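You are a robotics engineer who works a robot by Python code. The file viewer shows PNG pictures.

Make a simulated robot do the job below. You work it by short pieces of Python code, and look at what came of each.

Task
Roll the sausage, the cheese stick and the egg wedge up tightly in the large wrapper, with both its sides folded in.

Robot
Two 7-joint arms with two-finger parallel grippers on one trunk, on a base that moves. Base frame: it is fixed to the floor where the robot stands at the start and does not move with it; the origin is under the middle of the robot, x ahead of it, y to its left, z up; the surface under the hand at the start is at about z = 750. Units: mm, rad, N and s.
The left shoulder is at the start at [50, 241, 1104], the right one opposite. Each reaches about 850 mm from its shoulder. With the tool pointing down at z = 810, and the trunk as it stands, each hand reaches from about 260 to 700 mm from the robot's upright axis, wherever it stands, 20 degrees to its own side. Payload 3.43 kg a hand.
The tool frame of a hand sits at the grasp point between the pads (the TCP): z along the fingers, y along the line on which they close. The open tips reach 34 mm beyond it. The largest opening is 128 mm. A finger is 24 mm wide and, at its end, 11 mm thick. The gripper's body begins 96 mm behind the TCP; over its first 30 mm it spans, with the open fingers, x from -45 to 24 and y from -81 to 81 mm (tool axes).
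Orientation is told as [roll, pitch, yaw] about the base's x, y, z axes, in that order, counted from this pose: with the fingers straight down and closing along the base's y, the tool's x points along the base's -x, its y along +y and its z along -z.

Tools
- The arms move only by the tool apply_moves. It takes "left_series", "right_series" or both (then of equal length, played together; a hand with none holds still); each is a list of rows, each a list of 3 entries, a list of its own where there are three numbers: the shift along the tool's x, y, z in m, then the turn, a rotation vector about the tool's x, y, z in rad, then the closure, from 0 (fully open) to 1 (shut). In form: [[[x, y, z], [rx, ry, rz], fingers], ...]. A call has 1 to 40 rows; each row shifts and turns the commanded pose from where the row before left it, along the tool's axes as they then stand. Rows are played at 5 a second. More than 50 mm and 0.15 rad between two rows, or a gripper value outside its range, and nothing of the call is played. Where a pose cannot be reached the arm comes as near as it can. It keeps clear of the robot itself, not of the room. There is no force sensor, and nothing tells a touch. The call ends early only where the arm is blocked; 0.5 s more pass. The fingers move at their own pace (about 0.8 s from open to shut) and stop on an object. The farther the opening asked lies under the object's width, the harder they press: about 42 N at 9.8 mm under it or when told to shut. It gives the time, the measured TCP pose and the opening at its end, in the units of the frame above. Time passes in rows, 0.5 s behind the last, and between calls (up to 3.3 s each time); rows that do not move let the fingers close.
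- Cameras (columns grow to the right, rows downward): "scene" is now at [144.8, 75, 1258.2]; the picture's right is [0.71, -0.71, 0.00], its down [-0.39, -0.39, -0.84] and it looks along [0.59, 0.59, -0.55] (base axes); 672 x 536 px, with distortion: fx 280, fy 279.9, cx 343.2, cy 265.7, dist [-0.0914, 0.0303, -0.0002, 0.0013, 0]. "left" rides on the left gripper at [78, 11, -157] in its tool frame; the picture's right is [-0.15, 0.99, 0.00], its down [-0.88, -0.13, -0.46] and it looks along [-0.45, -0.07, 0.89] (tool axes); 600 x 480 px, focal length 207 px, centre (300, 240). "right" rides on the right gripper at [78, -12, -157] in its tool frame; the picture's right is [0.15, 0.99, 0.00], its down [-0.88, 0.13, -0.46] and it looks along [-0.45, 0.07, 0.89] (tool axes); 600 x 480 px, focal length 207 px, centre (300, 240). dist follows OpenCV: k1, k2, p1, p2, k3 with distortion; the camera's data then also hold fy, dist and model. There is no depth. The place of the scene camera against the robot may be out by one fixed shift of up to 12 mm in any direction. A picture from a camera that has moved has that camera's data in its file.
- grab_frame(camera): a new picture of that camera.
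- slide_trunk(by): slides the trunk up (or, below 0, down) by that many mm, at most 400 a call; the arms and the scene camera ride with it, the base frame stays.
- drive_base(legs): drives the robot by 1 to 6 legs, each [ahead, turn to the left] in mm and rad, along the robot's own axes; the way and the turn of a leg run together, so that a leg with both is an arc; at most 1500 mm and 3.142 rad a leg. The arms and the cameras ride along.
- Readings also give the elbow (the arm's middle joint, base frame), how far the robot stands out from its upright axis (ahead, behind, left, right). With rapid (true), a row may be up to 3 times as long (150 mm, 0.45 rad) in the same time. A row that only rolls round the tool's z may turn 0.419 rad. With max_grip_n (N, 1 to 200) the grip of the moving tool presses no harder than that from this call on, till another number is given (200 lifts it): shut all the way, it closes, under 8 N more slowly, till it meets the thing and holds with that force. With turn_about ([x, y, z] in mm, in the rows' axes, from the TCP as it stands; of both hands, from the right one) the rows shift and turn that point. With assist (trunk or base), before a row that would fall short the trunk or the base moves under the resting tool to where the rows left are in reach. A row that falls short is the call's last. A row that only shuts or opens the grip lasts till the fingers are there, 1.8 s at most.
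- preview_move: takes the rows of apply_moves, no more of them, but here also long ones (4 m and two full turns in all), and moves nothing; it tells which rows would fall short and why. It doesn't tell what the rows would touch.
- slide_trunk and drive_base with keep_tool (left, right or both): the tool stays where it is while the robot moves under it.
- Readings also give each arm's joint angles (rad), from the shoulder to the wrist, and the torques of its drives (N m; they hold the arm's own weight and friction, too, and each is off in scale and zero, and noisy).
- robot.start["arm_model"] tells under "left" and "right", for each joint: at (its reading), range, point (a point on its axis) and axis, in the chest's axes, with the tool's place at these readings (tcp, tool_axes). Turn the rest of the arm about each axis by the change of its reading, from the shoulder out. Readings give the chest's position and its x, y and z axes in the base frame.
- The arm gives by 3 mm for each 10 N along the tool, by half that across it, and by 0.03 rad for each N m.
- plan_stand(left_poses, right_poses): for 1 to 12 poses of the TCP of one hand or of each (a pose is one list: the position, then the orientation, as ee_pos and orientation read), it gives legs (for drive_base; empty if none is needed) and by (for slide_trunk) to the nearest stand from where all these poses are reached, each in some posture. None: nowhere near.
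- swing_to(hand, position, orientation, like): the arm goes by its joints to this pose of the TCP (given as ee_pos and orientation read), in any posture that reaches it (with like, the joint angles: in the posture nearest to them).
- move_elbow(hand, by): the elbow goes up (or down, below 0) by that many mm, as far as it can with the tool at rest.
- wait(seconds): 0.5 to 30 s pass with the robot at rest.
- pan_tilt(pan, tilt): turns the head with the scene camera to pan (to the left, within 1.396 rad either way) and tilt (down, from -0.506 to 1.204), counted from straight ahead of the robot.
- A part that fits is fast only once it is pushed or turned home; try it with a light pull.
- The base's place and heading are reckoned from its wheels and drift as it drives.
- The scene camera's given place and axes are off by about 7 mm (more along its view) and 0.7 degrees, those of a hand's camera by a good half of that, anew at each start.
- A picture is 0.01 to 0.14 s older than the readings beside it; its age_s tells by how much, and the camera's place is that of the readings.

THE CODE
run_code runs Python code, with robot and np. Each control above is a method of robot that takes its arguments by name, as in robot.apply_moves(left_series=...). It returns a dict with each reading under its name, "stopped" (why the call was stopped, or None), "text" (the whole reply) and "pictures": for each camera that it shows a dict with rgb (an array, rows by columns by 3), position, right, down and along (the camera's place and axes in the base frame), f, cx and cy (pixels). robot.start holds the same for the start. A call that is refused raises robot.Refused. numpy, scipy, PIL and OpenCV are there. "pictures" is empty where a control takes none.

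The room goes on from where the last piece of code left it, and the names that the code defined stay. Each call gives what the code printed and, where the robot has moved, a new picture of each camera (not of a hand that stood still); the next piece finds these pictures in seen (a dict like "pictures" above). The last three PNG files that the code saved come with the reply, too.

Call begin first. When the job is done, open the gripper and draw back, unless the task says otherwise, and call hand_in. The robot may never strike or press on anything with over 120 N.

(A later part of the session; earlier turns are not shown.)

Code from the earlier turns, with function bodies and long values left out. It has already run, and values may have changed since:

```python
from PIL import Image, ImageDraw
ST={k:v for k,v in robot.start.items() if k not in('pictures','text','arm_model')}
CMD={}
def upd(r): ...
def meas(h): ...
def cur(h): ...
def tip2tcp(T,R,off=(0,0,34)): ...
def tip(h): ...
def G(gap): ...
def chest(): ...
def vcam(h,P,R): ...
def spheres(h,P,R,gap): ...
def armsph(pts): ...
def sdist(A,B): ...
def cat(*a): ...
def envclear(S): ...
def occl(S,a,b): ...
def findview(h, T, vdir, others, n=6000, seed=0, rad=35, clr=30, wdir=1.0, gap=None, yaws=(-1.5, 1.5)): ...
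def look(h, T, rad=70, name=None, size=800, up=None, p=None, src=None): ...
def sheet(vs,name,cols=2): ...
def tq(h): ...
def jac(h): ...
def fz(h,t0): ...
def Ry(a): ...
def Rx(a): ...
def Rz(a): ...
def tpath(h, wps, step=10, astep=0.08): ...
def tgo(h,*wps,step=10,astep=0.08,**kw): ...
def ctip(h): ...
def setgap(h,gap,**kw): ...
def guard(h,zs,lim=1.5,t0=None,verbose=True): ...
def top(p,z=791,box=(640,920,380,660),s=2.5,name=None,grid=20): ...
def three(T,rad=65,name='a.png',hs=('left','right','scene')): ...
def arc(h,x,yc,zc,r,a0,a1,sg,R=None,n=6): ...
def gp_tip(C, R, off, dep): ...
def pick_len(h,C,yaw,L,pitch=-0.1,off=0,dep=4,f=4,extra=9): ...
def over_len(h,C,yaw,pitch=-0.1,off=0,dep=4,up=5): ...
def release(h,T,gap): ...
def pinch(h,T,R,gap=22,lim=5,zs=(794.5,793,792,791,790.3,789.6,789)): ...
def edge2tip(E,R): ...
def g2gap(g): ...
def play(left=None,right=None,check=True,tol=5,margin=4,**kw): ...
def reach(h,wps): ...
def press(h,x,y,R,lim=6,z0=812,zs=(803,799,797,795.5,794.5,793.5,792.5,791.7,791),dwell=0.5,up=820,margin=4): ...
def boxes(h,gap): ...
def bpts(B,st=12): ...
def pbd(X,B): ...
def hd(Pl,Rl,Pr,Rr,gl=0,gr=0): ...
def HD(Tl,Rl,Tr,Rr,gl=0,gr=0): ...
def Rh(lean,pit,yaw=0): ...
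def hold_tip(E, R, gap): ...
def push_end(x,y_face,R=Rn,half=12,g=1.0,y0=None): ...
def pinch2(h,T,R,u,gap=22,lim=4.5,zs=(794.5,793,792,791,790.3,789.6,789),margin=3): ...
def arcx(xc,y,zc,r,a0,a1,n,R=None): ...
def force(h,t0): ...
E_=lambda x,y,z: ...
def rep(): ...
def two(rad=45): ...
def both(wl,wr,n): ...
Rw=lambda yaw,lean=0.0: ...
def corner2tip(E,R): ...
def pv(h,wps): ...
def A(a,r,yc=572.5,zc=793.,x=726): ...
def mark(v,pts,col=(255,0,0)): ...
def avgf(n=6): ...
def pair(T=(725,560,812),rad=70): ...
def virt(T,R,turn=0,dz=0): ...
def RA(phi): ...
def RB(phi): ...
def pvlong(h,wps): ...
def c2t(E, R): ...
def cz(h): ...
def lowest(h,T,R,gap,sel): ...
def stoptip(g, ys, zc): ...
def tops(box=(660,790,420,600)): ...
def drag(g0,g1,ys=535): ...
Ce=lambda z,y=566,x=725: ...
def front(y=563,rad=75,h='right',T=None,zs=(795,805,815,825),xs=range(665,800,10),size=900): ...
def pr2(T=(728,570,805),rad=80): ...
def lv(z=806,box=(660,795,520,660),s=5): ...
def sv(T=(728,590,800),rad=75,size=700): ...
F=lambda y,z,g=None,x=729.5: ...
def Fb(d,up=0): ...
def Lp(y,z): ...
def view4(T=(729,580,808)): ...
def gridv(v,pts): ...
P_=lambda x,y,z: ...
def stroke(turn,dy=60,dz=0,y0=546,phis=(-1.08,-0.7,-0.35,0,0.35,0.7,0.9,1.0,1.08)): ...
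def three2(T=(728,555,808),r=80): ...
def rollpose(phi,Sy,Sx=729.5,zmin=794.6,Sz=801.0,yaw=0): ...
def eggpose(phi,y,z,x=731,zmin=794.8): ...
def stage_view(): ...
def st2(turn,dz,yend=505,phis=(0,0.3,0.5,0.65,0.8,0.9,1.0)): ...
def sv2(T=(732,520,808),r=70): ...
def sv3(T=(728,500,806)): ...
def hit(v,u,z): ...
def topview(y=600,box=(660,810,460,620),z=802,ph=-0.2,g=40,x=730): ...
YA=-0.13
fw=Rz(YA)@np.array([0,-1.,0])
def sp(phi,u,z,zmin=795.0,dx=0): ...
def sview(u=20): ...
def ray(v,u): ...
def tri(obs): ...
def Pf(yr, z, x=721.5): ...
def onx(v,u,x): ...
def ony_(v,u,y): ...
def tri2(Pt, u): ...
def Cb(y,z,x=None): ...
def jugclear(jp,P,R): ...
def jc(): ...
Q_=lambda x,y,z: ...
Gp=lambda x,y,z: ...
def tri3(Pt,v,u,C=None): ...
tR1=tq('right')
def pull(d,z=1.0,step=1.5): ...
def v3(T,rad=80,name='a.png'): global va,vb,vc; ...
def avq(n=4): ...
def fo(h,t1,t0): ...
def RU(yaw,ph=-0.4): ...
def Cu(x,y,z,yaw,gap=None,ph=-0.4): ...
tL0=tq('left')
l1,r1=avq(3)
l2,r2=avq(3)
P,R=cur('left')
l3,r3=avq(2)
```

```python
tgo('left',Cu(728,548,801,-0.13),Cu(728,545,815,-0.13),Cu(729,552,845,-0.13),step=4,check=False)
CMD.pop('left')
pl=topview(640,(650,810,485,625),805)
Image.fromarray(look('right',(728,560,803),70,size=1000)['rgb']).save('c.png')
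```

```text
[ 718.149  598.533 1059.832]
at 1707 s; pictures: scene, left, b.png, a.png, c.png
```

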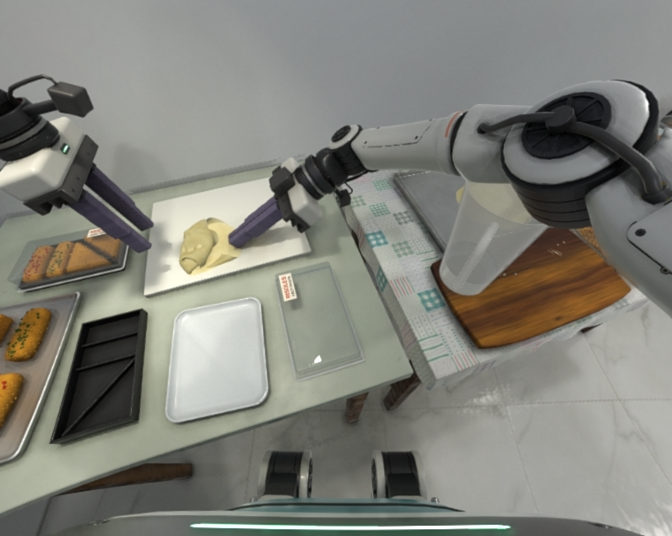

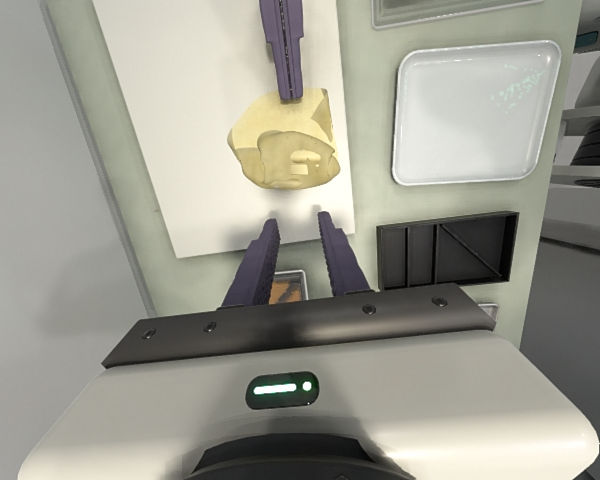

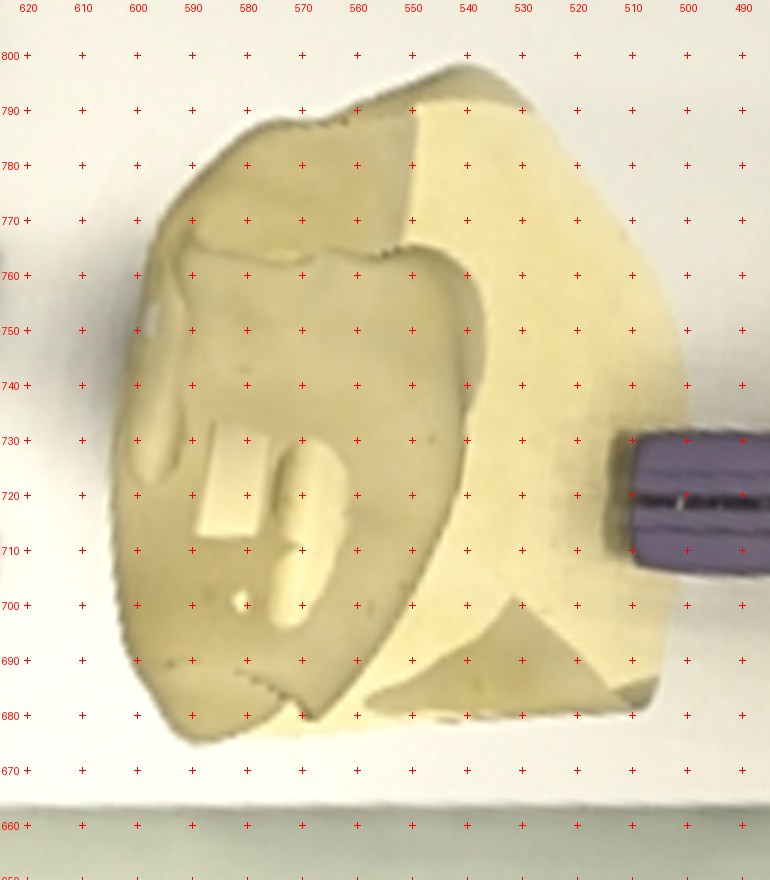

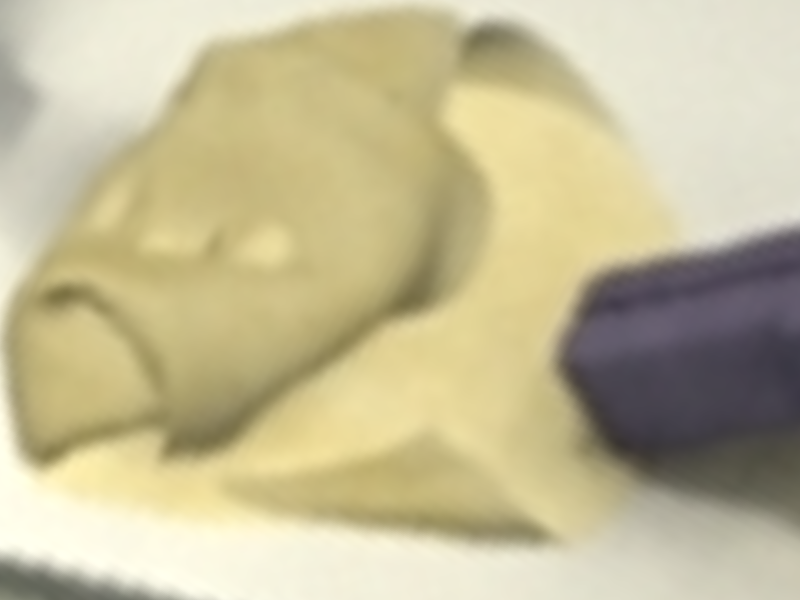

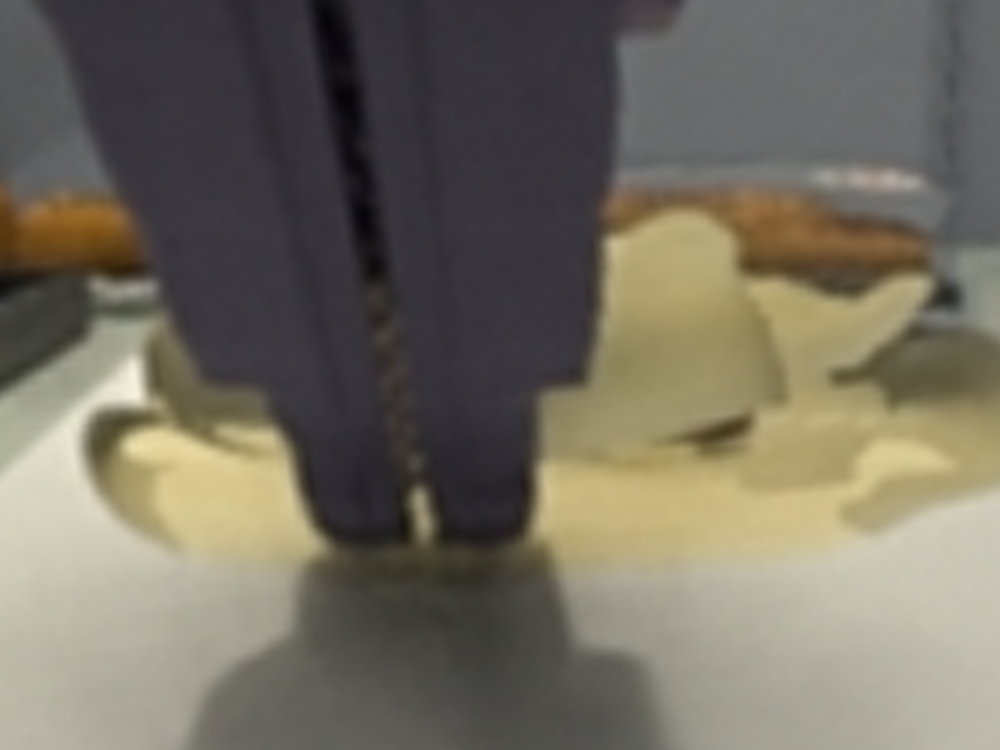

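```python
PHG=-1.1; Rg=Rz(YA)@RB(PHG)
T,R=Gp(728,567.2,796.2)
print('lowest over box',lowest('left',T,R,86,lambda X:(X[:,1]>705)&(X[:,0]>730)))
S0=np.array([728,568,803.5]); SL=Rg.T@(S0-T); print(SL)
for ph in (0,0.2,0.3,0.4,0.5,0.6):
    T2,R2=sp(ph,9.5*(ph+1.1)-4,803.5); print(ph,round(hd(tip2tcp(T2,R2),R2,*meas('right'),75,0),1))
print(pvlong('left',[([730,600,865],Rz(YA)@RB(-0.7)),Gp(728,568,838),Gp(728,567.2,796.2)]+[sp(ph,9.5*(ph+1.1),803.5) for ph in (-0.5,0,0.5,0.95,1.0)]))
tgo('left',([730,605,868],Rz(YA)@RB(-0.7),G(86)),Gp(728,567.5,838),step=12,max_grip_n=200)
print(cz('left'),ST['left_finger_gap'])
v3(np.array([728,568,803.]),75)
```

```text
lowest over box [827.875 706.304 835.964]
[-5.854  0.104 -4.018]
0 38.5
0.2 26.5
0.3 5.6
0.4 -13.3
0.5 -24.6
0.6 -25.1
left hand would fall short: row 7, 8 (row 7: the arm would meet the other arm; short by 4.0 mm and 0.14 rad; the last pose is in reach with the trunk moved by -150.0 mm; with assist the robot looks for a place from which the rows are in reach)
[728.882 565.677 838.359] 86.4
at 1710 s; pictures: scene, left, a.png
```

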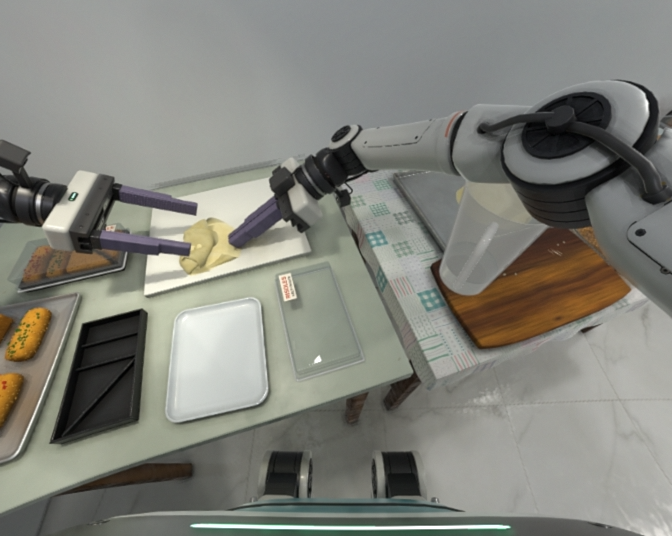

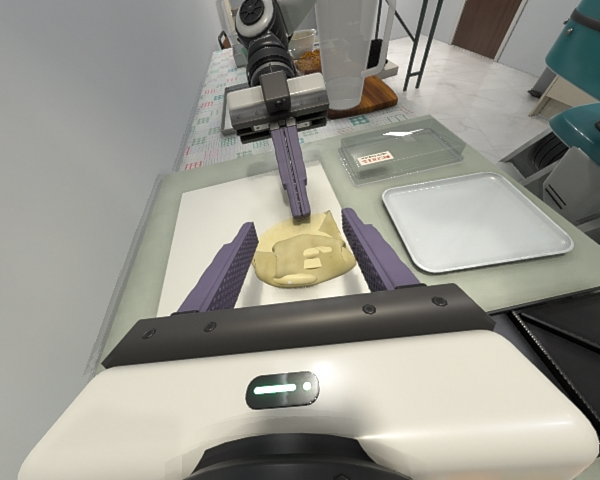

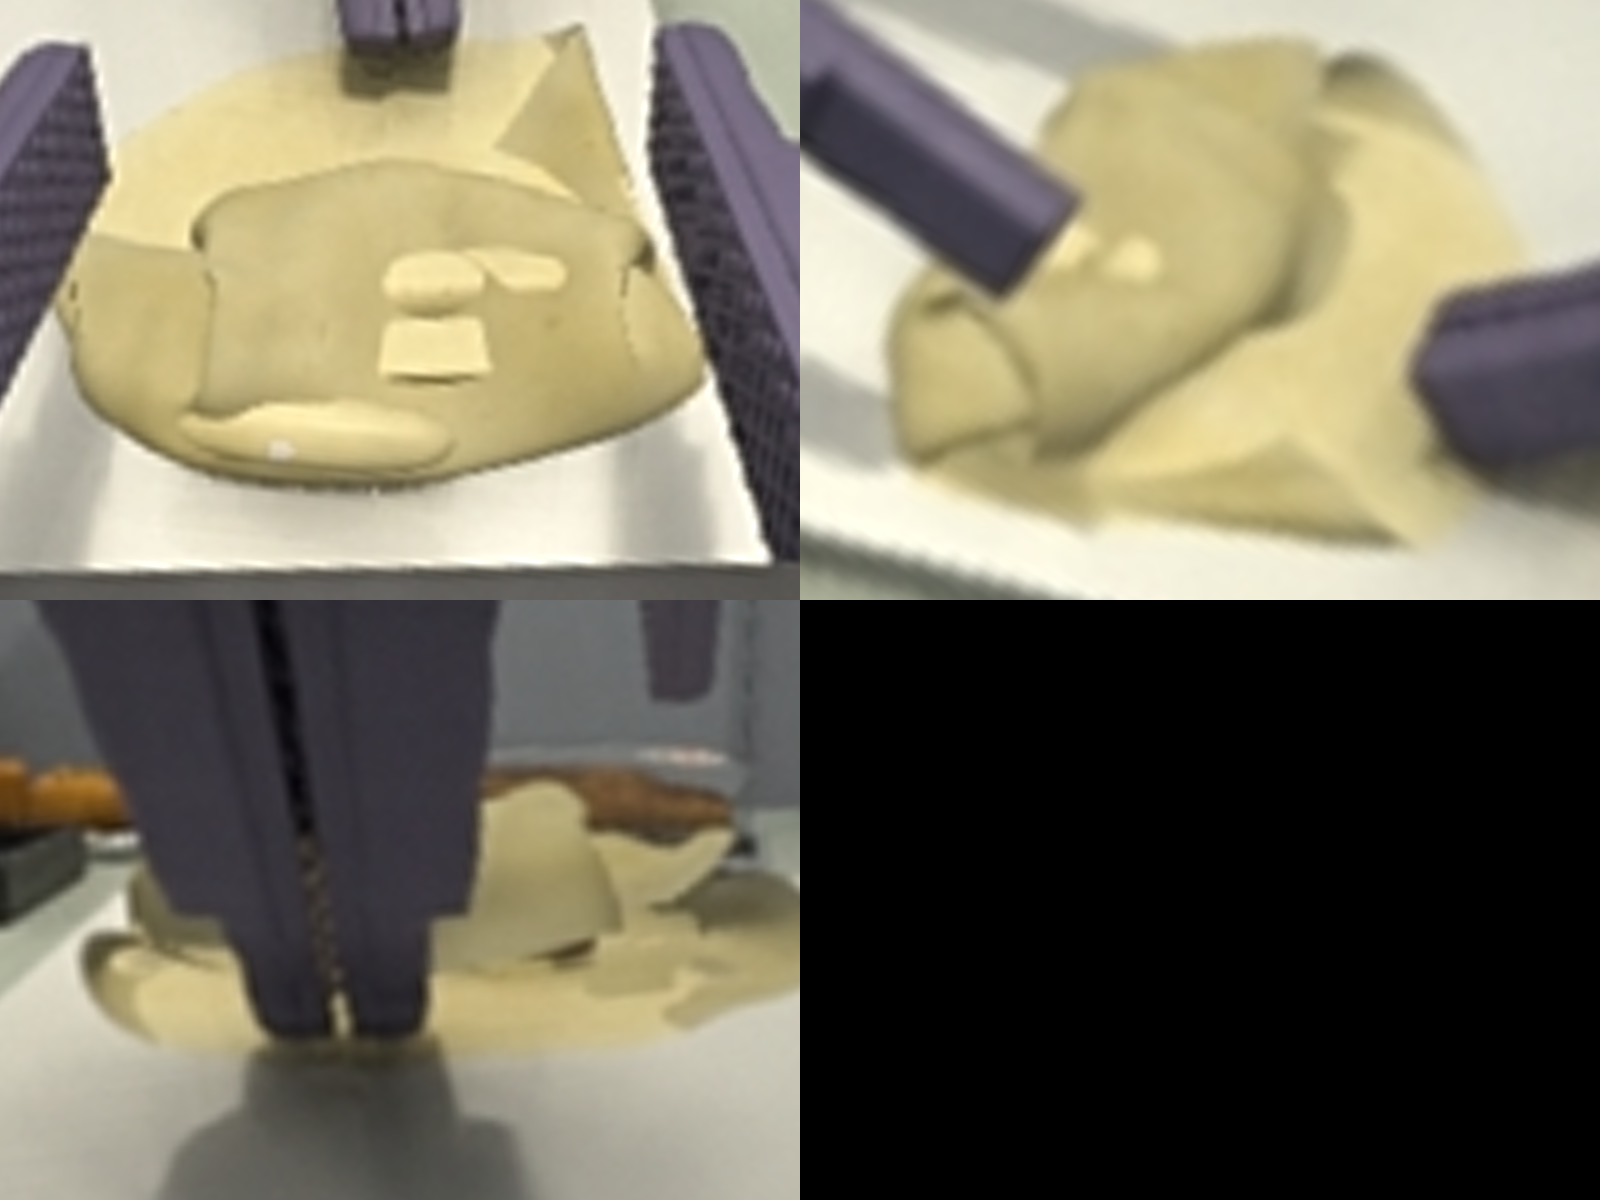

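```python
tgo('left',Gp(728,568,818),step=5,check=False)
e=cz('left')-np.array([728,568,818]); print(e); tL0=tq('left')
for z in (808,802,798.5):
    tgo('left',Gp(728-0.5*e[0],567.2-0.7*e[1],z-0.7*e[2]),step=2.5,check=False); print(z,cz('left'),force('left',tL0))
v3(np.array([728,568,803.]),75)
```

```text
[ 0.686 -2.17   0.809]
808 [729.754 568.021 809.109] [-1.2  0.8  0.4]
802 [730.239 568.183 802.258] [-0.8  1.1  0.4]
798.5 [728.292 569.003 799.034] [-0.8  0.9  0.4]
at 1715 s; pictures: scene, left, a.png
```

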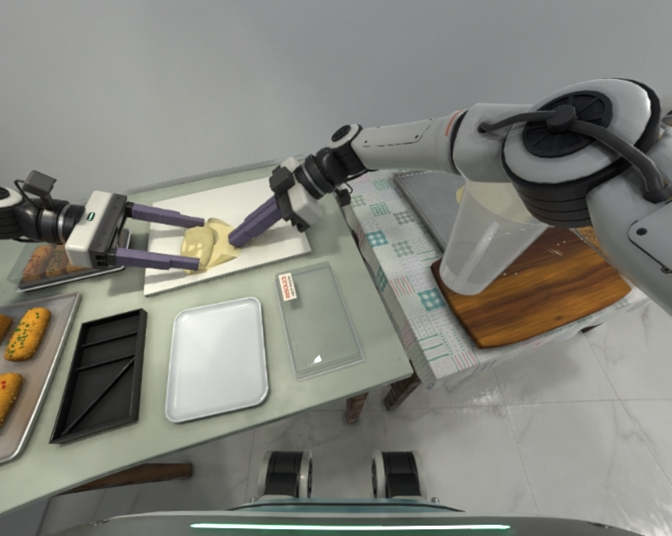

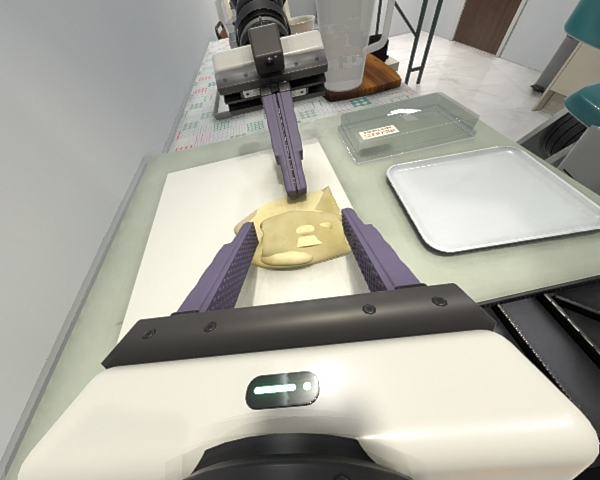

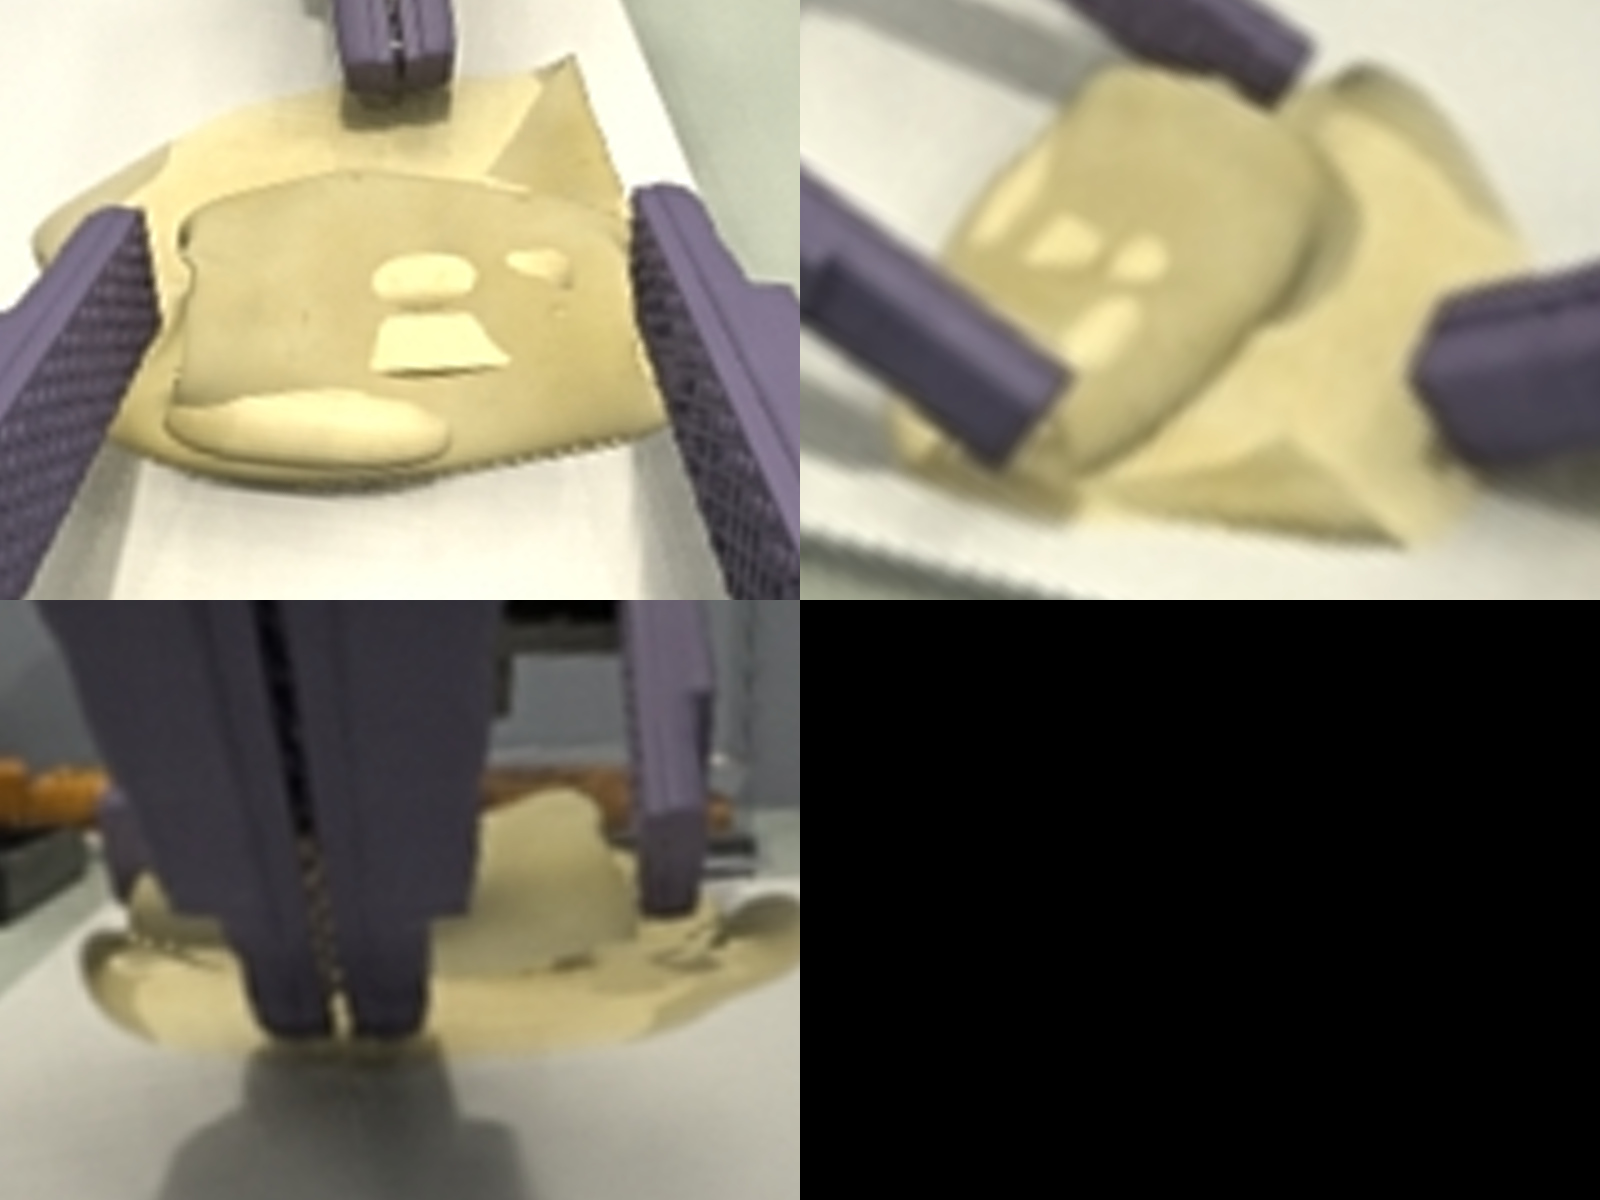

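```python
c0=cz('left'); tgo('left',(ctip('left')+np.array([728,567.3,796.6])-c0+np.array([0,0,0]),Rg),step=1.5,check=False)
print(cz('left'),force('left',tL0))
P,R=cur('left'); play(left=[(P,R,G(60))],check=False,max_grip_n=5); print(ST['left_finger_gap'])
upd(robot.wait(seconds=1.0))
print(cz('left'),ST['left_finger_gap'],force('left',tL0),cz('right'),force('right',tR1))
v3(np.array([728,568,803.]),75)
```

```text
[728.086 565.903 797.434] [-1.   1.6 -0. ]
74.7
[728.815 568.429 795.083] 74.7 [-1.4  1.8 -0.2] [718.521 502.167 793.233] [-0.1 -0.6  0.7]
at 1719 s; pictures: scene, left, a.png
```

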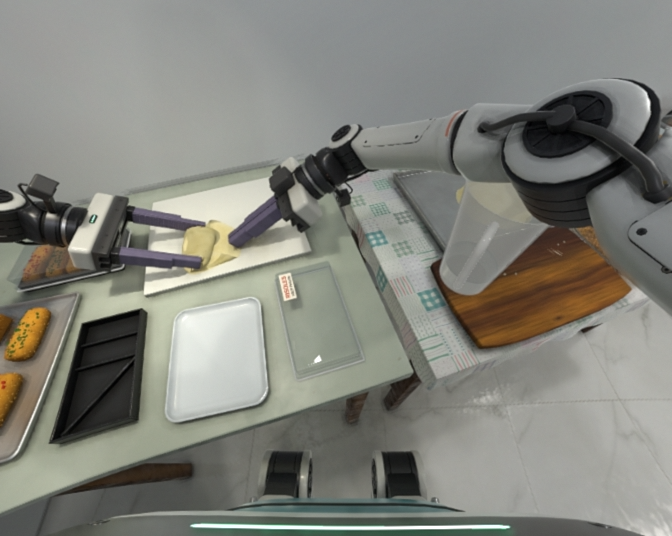

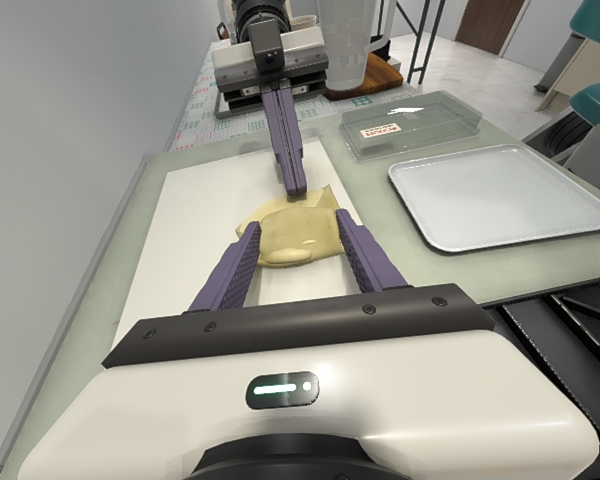

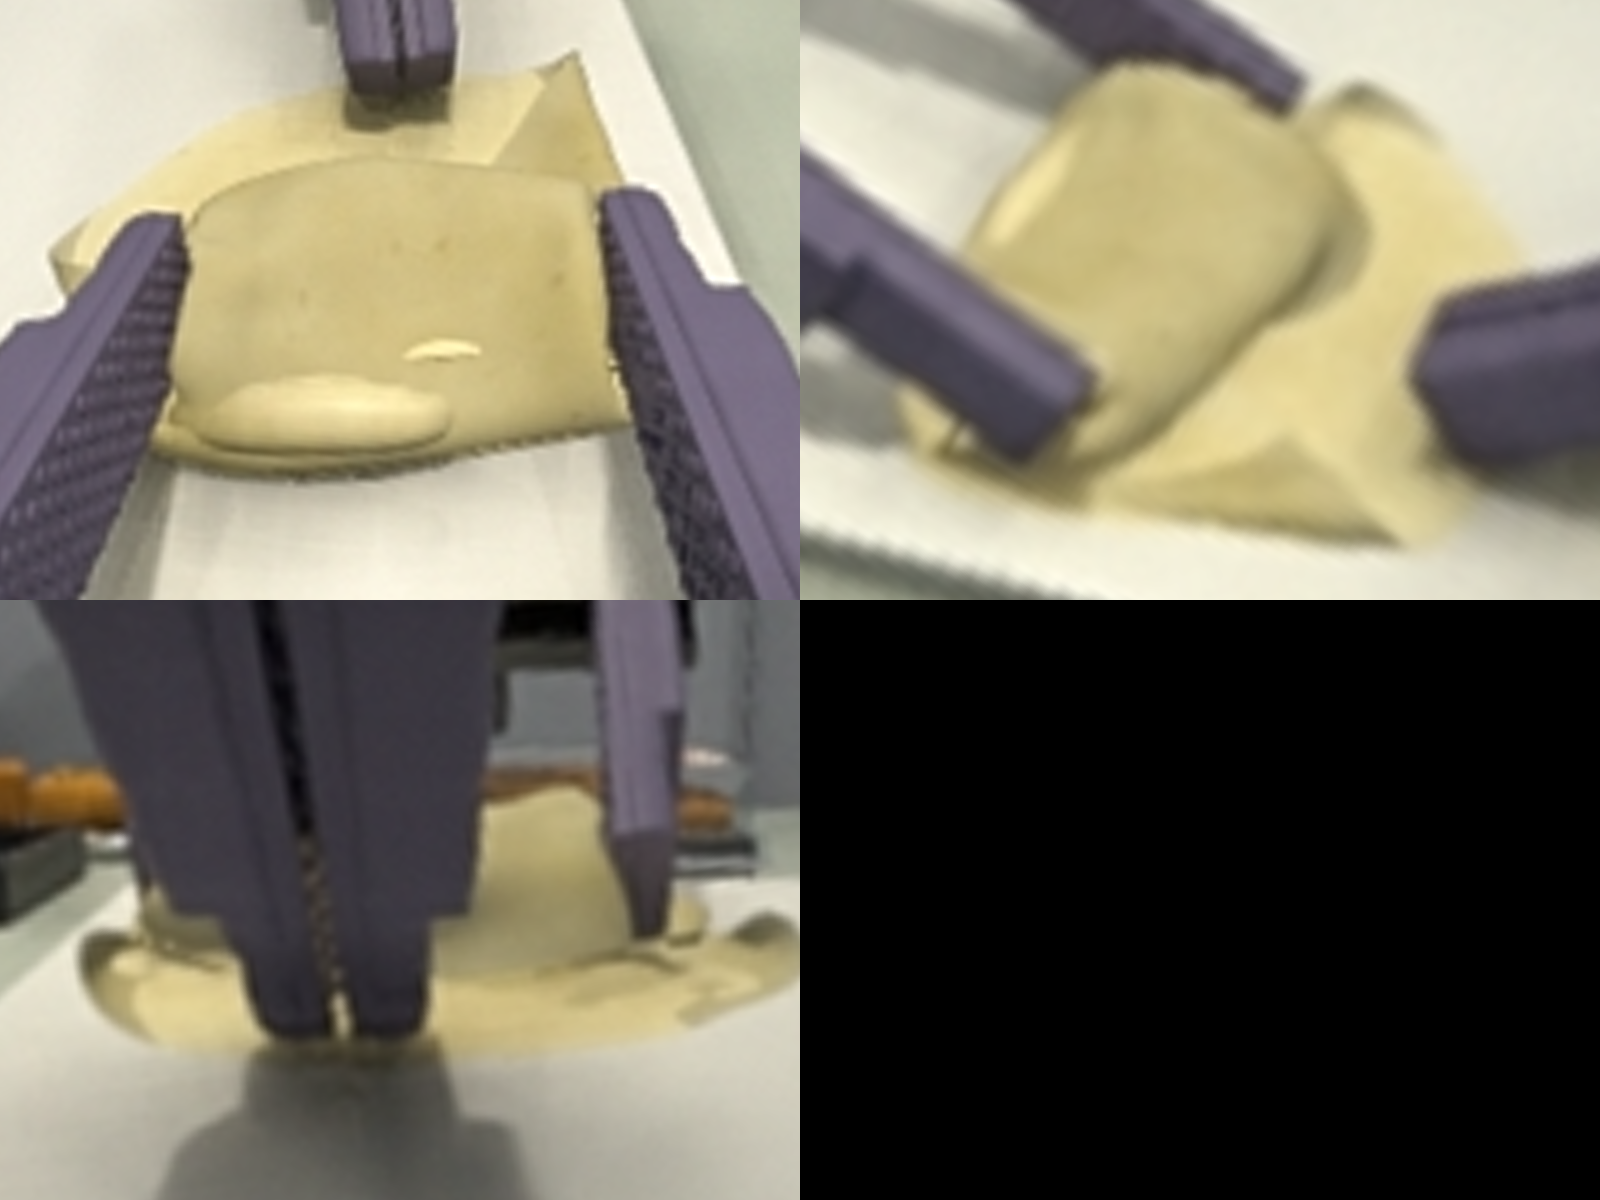

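```python
Tt=c2t([728.4,567.2,796.3],Rg); OFF=Tt-ctip('left'); print(OFF)
S0=np.array([728.5,568,803.5]); SL=Rg.T@(S0-Tt); print(SL)
def spc(ph,u,z,zmin=795.0):
    T,R=sp(ph,u,z,zmin); return (T-OFF,R)
l0,r0=avq(3)
def rep_(ref=None):
    l,r=avq(3); S=tip('left')+meas('left')[1]@SL
    print('S',np.round(S,1),'u',round((S-S0)@fw,1),'corner',np.round(cz('left'),1),'gap',ST['left_finger_gap'],'FR',fo('right',r,r0),'FL',fo('left',l,l0)); return S
tgo('left',spc(-1.1,0,805.5),spc(-1.1,-3,805.5),step=1.5,check=False); rep_()
tgo('left',spc(-0.95,-2.5,805.5),spc(-0.8,-2,805.2),step=1.5,astep=0.04,check=False); S=rep_()
v3(S,75)
```

```text
[1.035 0.183 0.8  ]
[-5.949  0.005 -3.984]
S [728.4 570.8 804. ] u -2.8 corner [728.3 570.  796.8] gap 74.7 FR [-0.55  0.06  0.56] FL [ 0.54 -0.11  0.97]
S [728.8 570.1 805.2] u -2.1 corner [729.  571.4 798. ] gap 74.7 FR [-0.2  -0.31  0.47] FL [ 2.   -3.12 -0.62]
at 1727 s; pictures: scene, left, a.png
```

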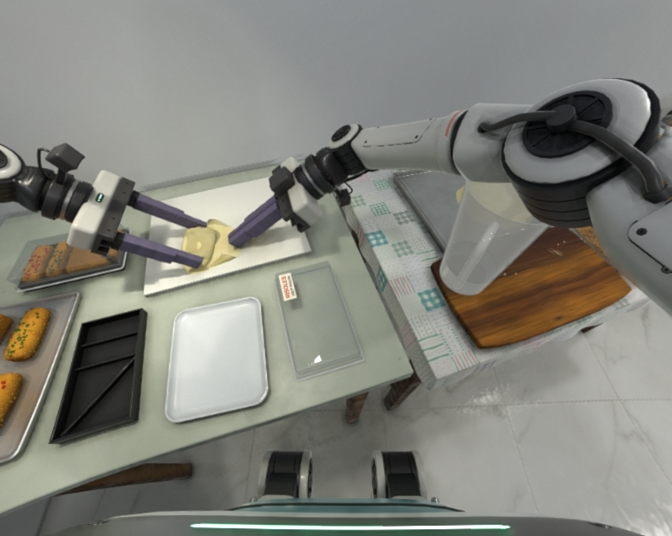

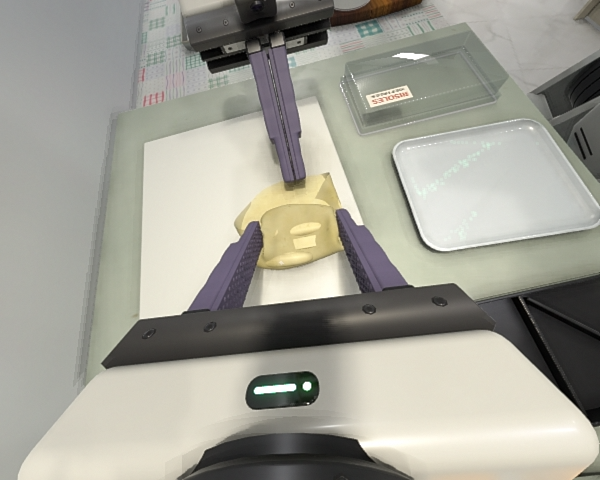

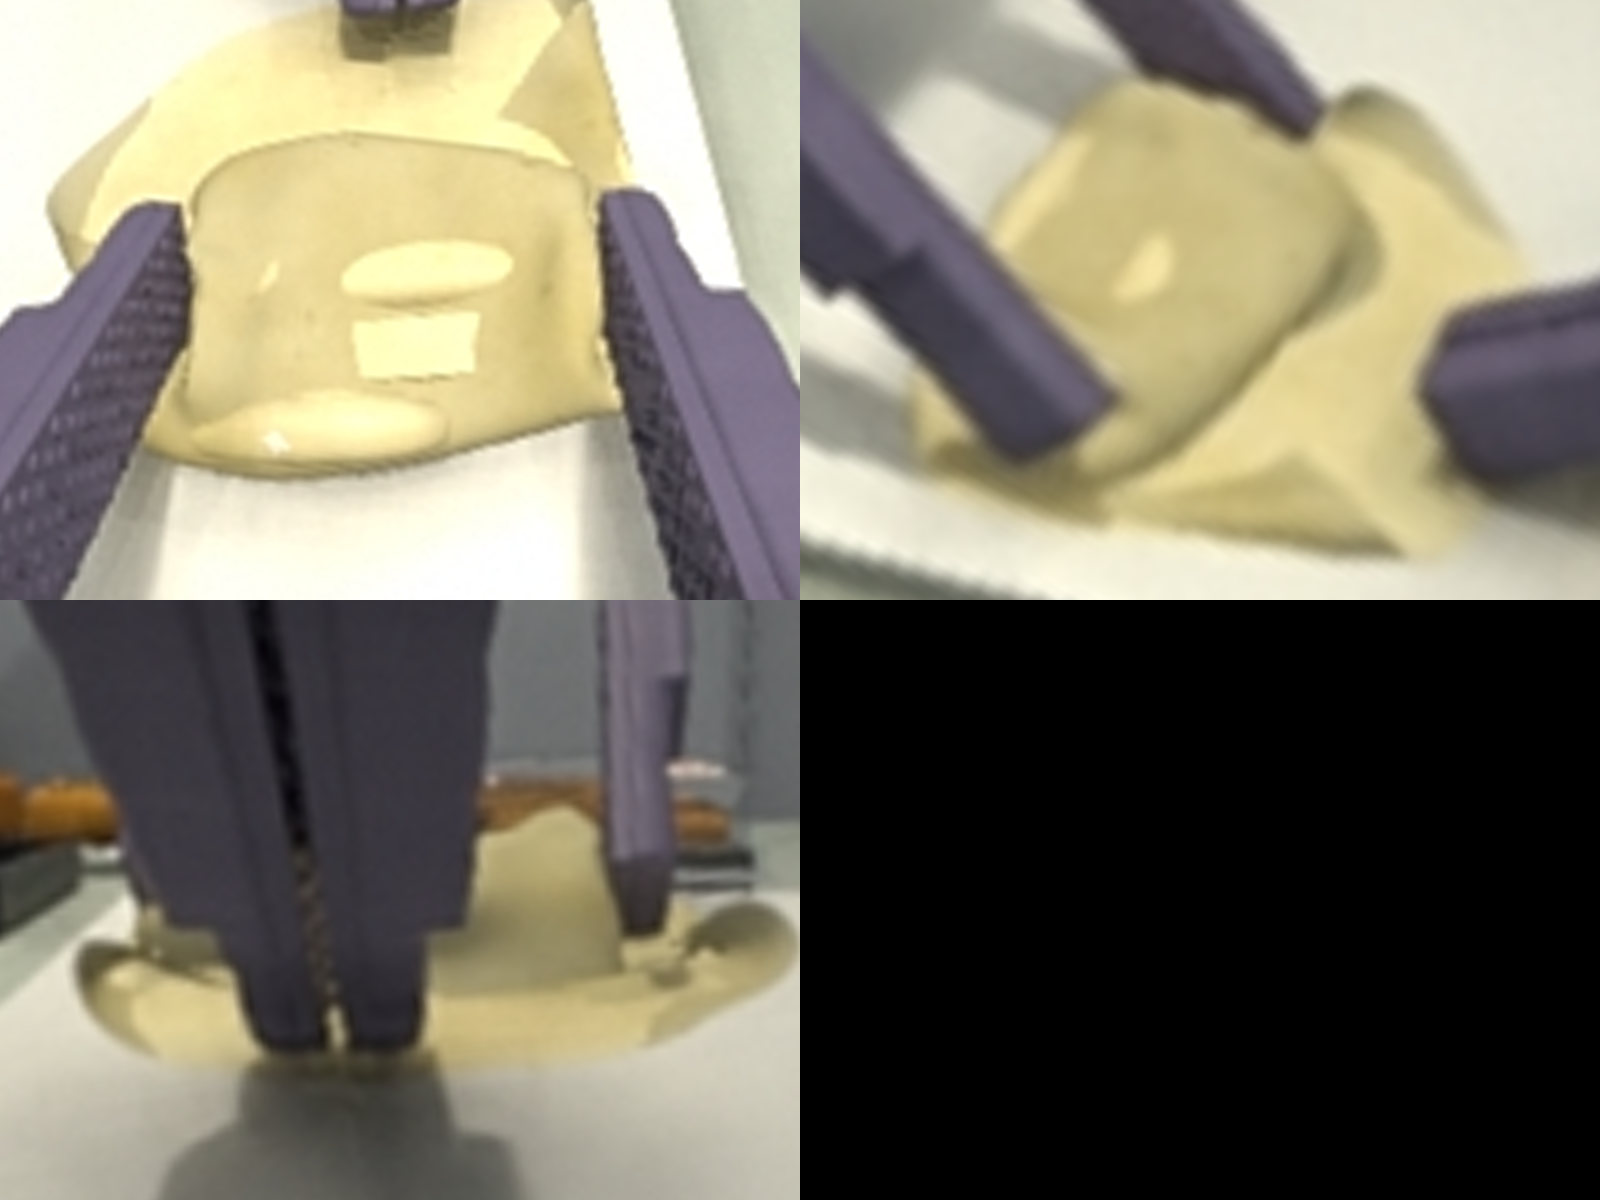

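```python
tgo('left',spc(-0.6,-1.5,805),spc(-0.4,-0.5,805),step=1.5,astep=0.04,check=False); S=rep_()
v3(S+np.array([0,0,6]),75)
```

```text
S [728.5 568.8 803.7] u -0.8 corner [729.1 572.8 797.7] gap 74.7 FR [-0.26 -0.17  0.12] FL [ 3.51 -4.88 -1.11]
at 1732 s; pictures: scene, left, a.png
```

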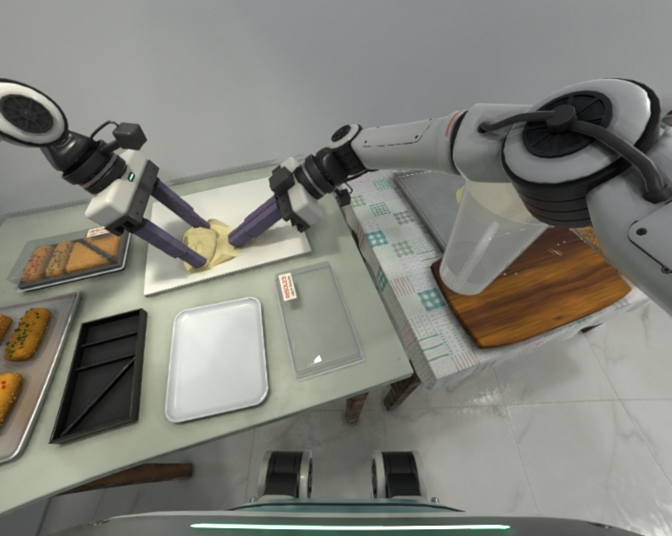

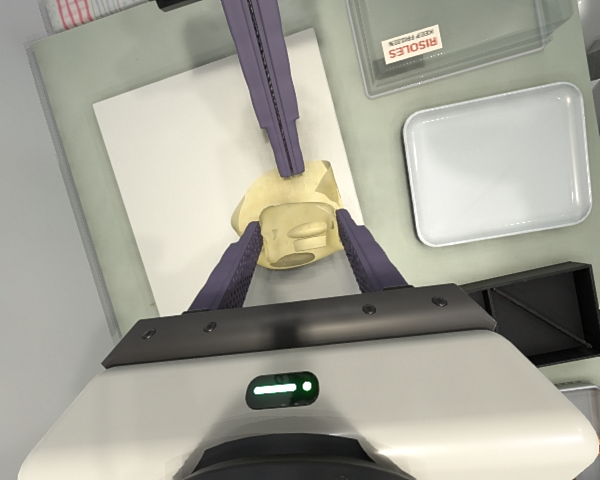

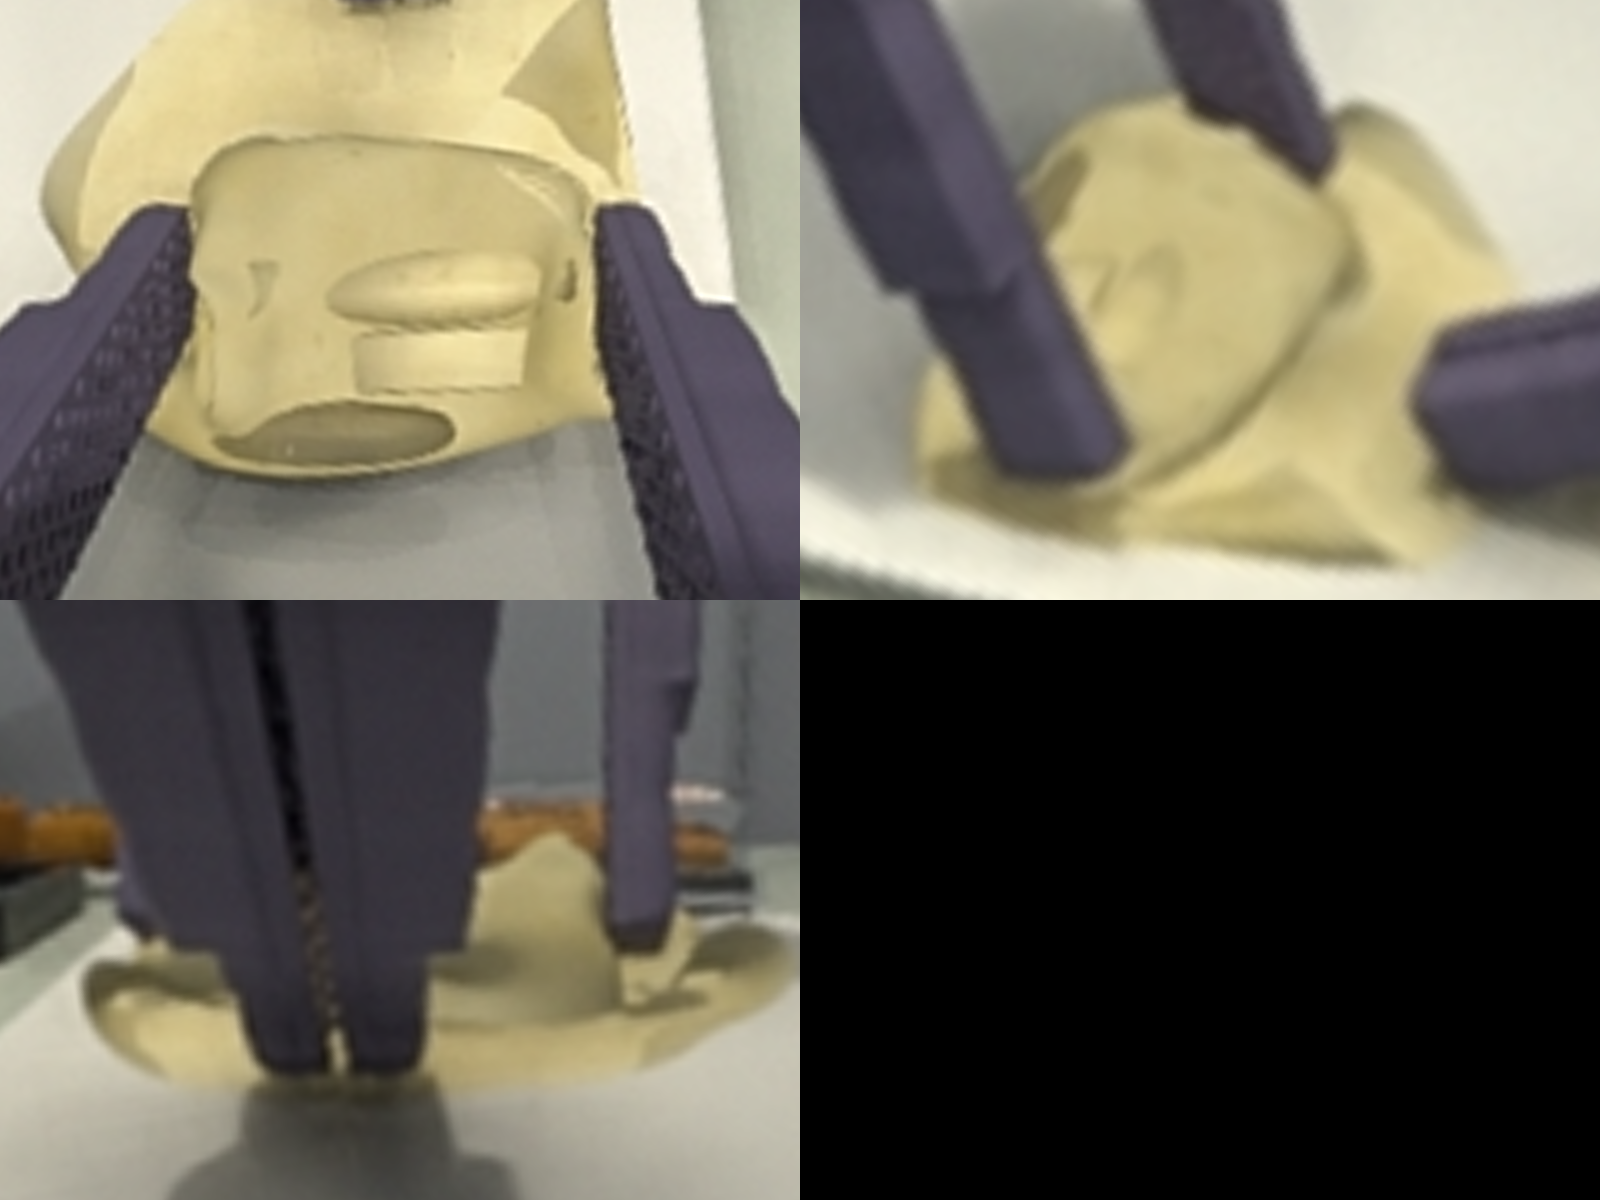

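```python
tgo('left',spc(-0.4,-5.5,805.5),step=1.2,astep=0.04,check=False); S=rep_()
TV=np.array([728,568,810.])
v3(TV,75)
```

```text
S [729.2 572.7 803.6] u -4.7 corner [729.8 576.7 797.6] gap 74.8 FR [-0.43 -0.57  0.27] FL [ 3.72 -5.15 -1.29]
at 1734 s; pictures: scene, left, a.png
```

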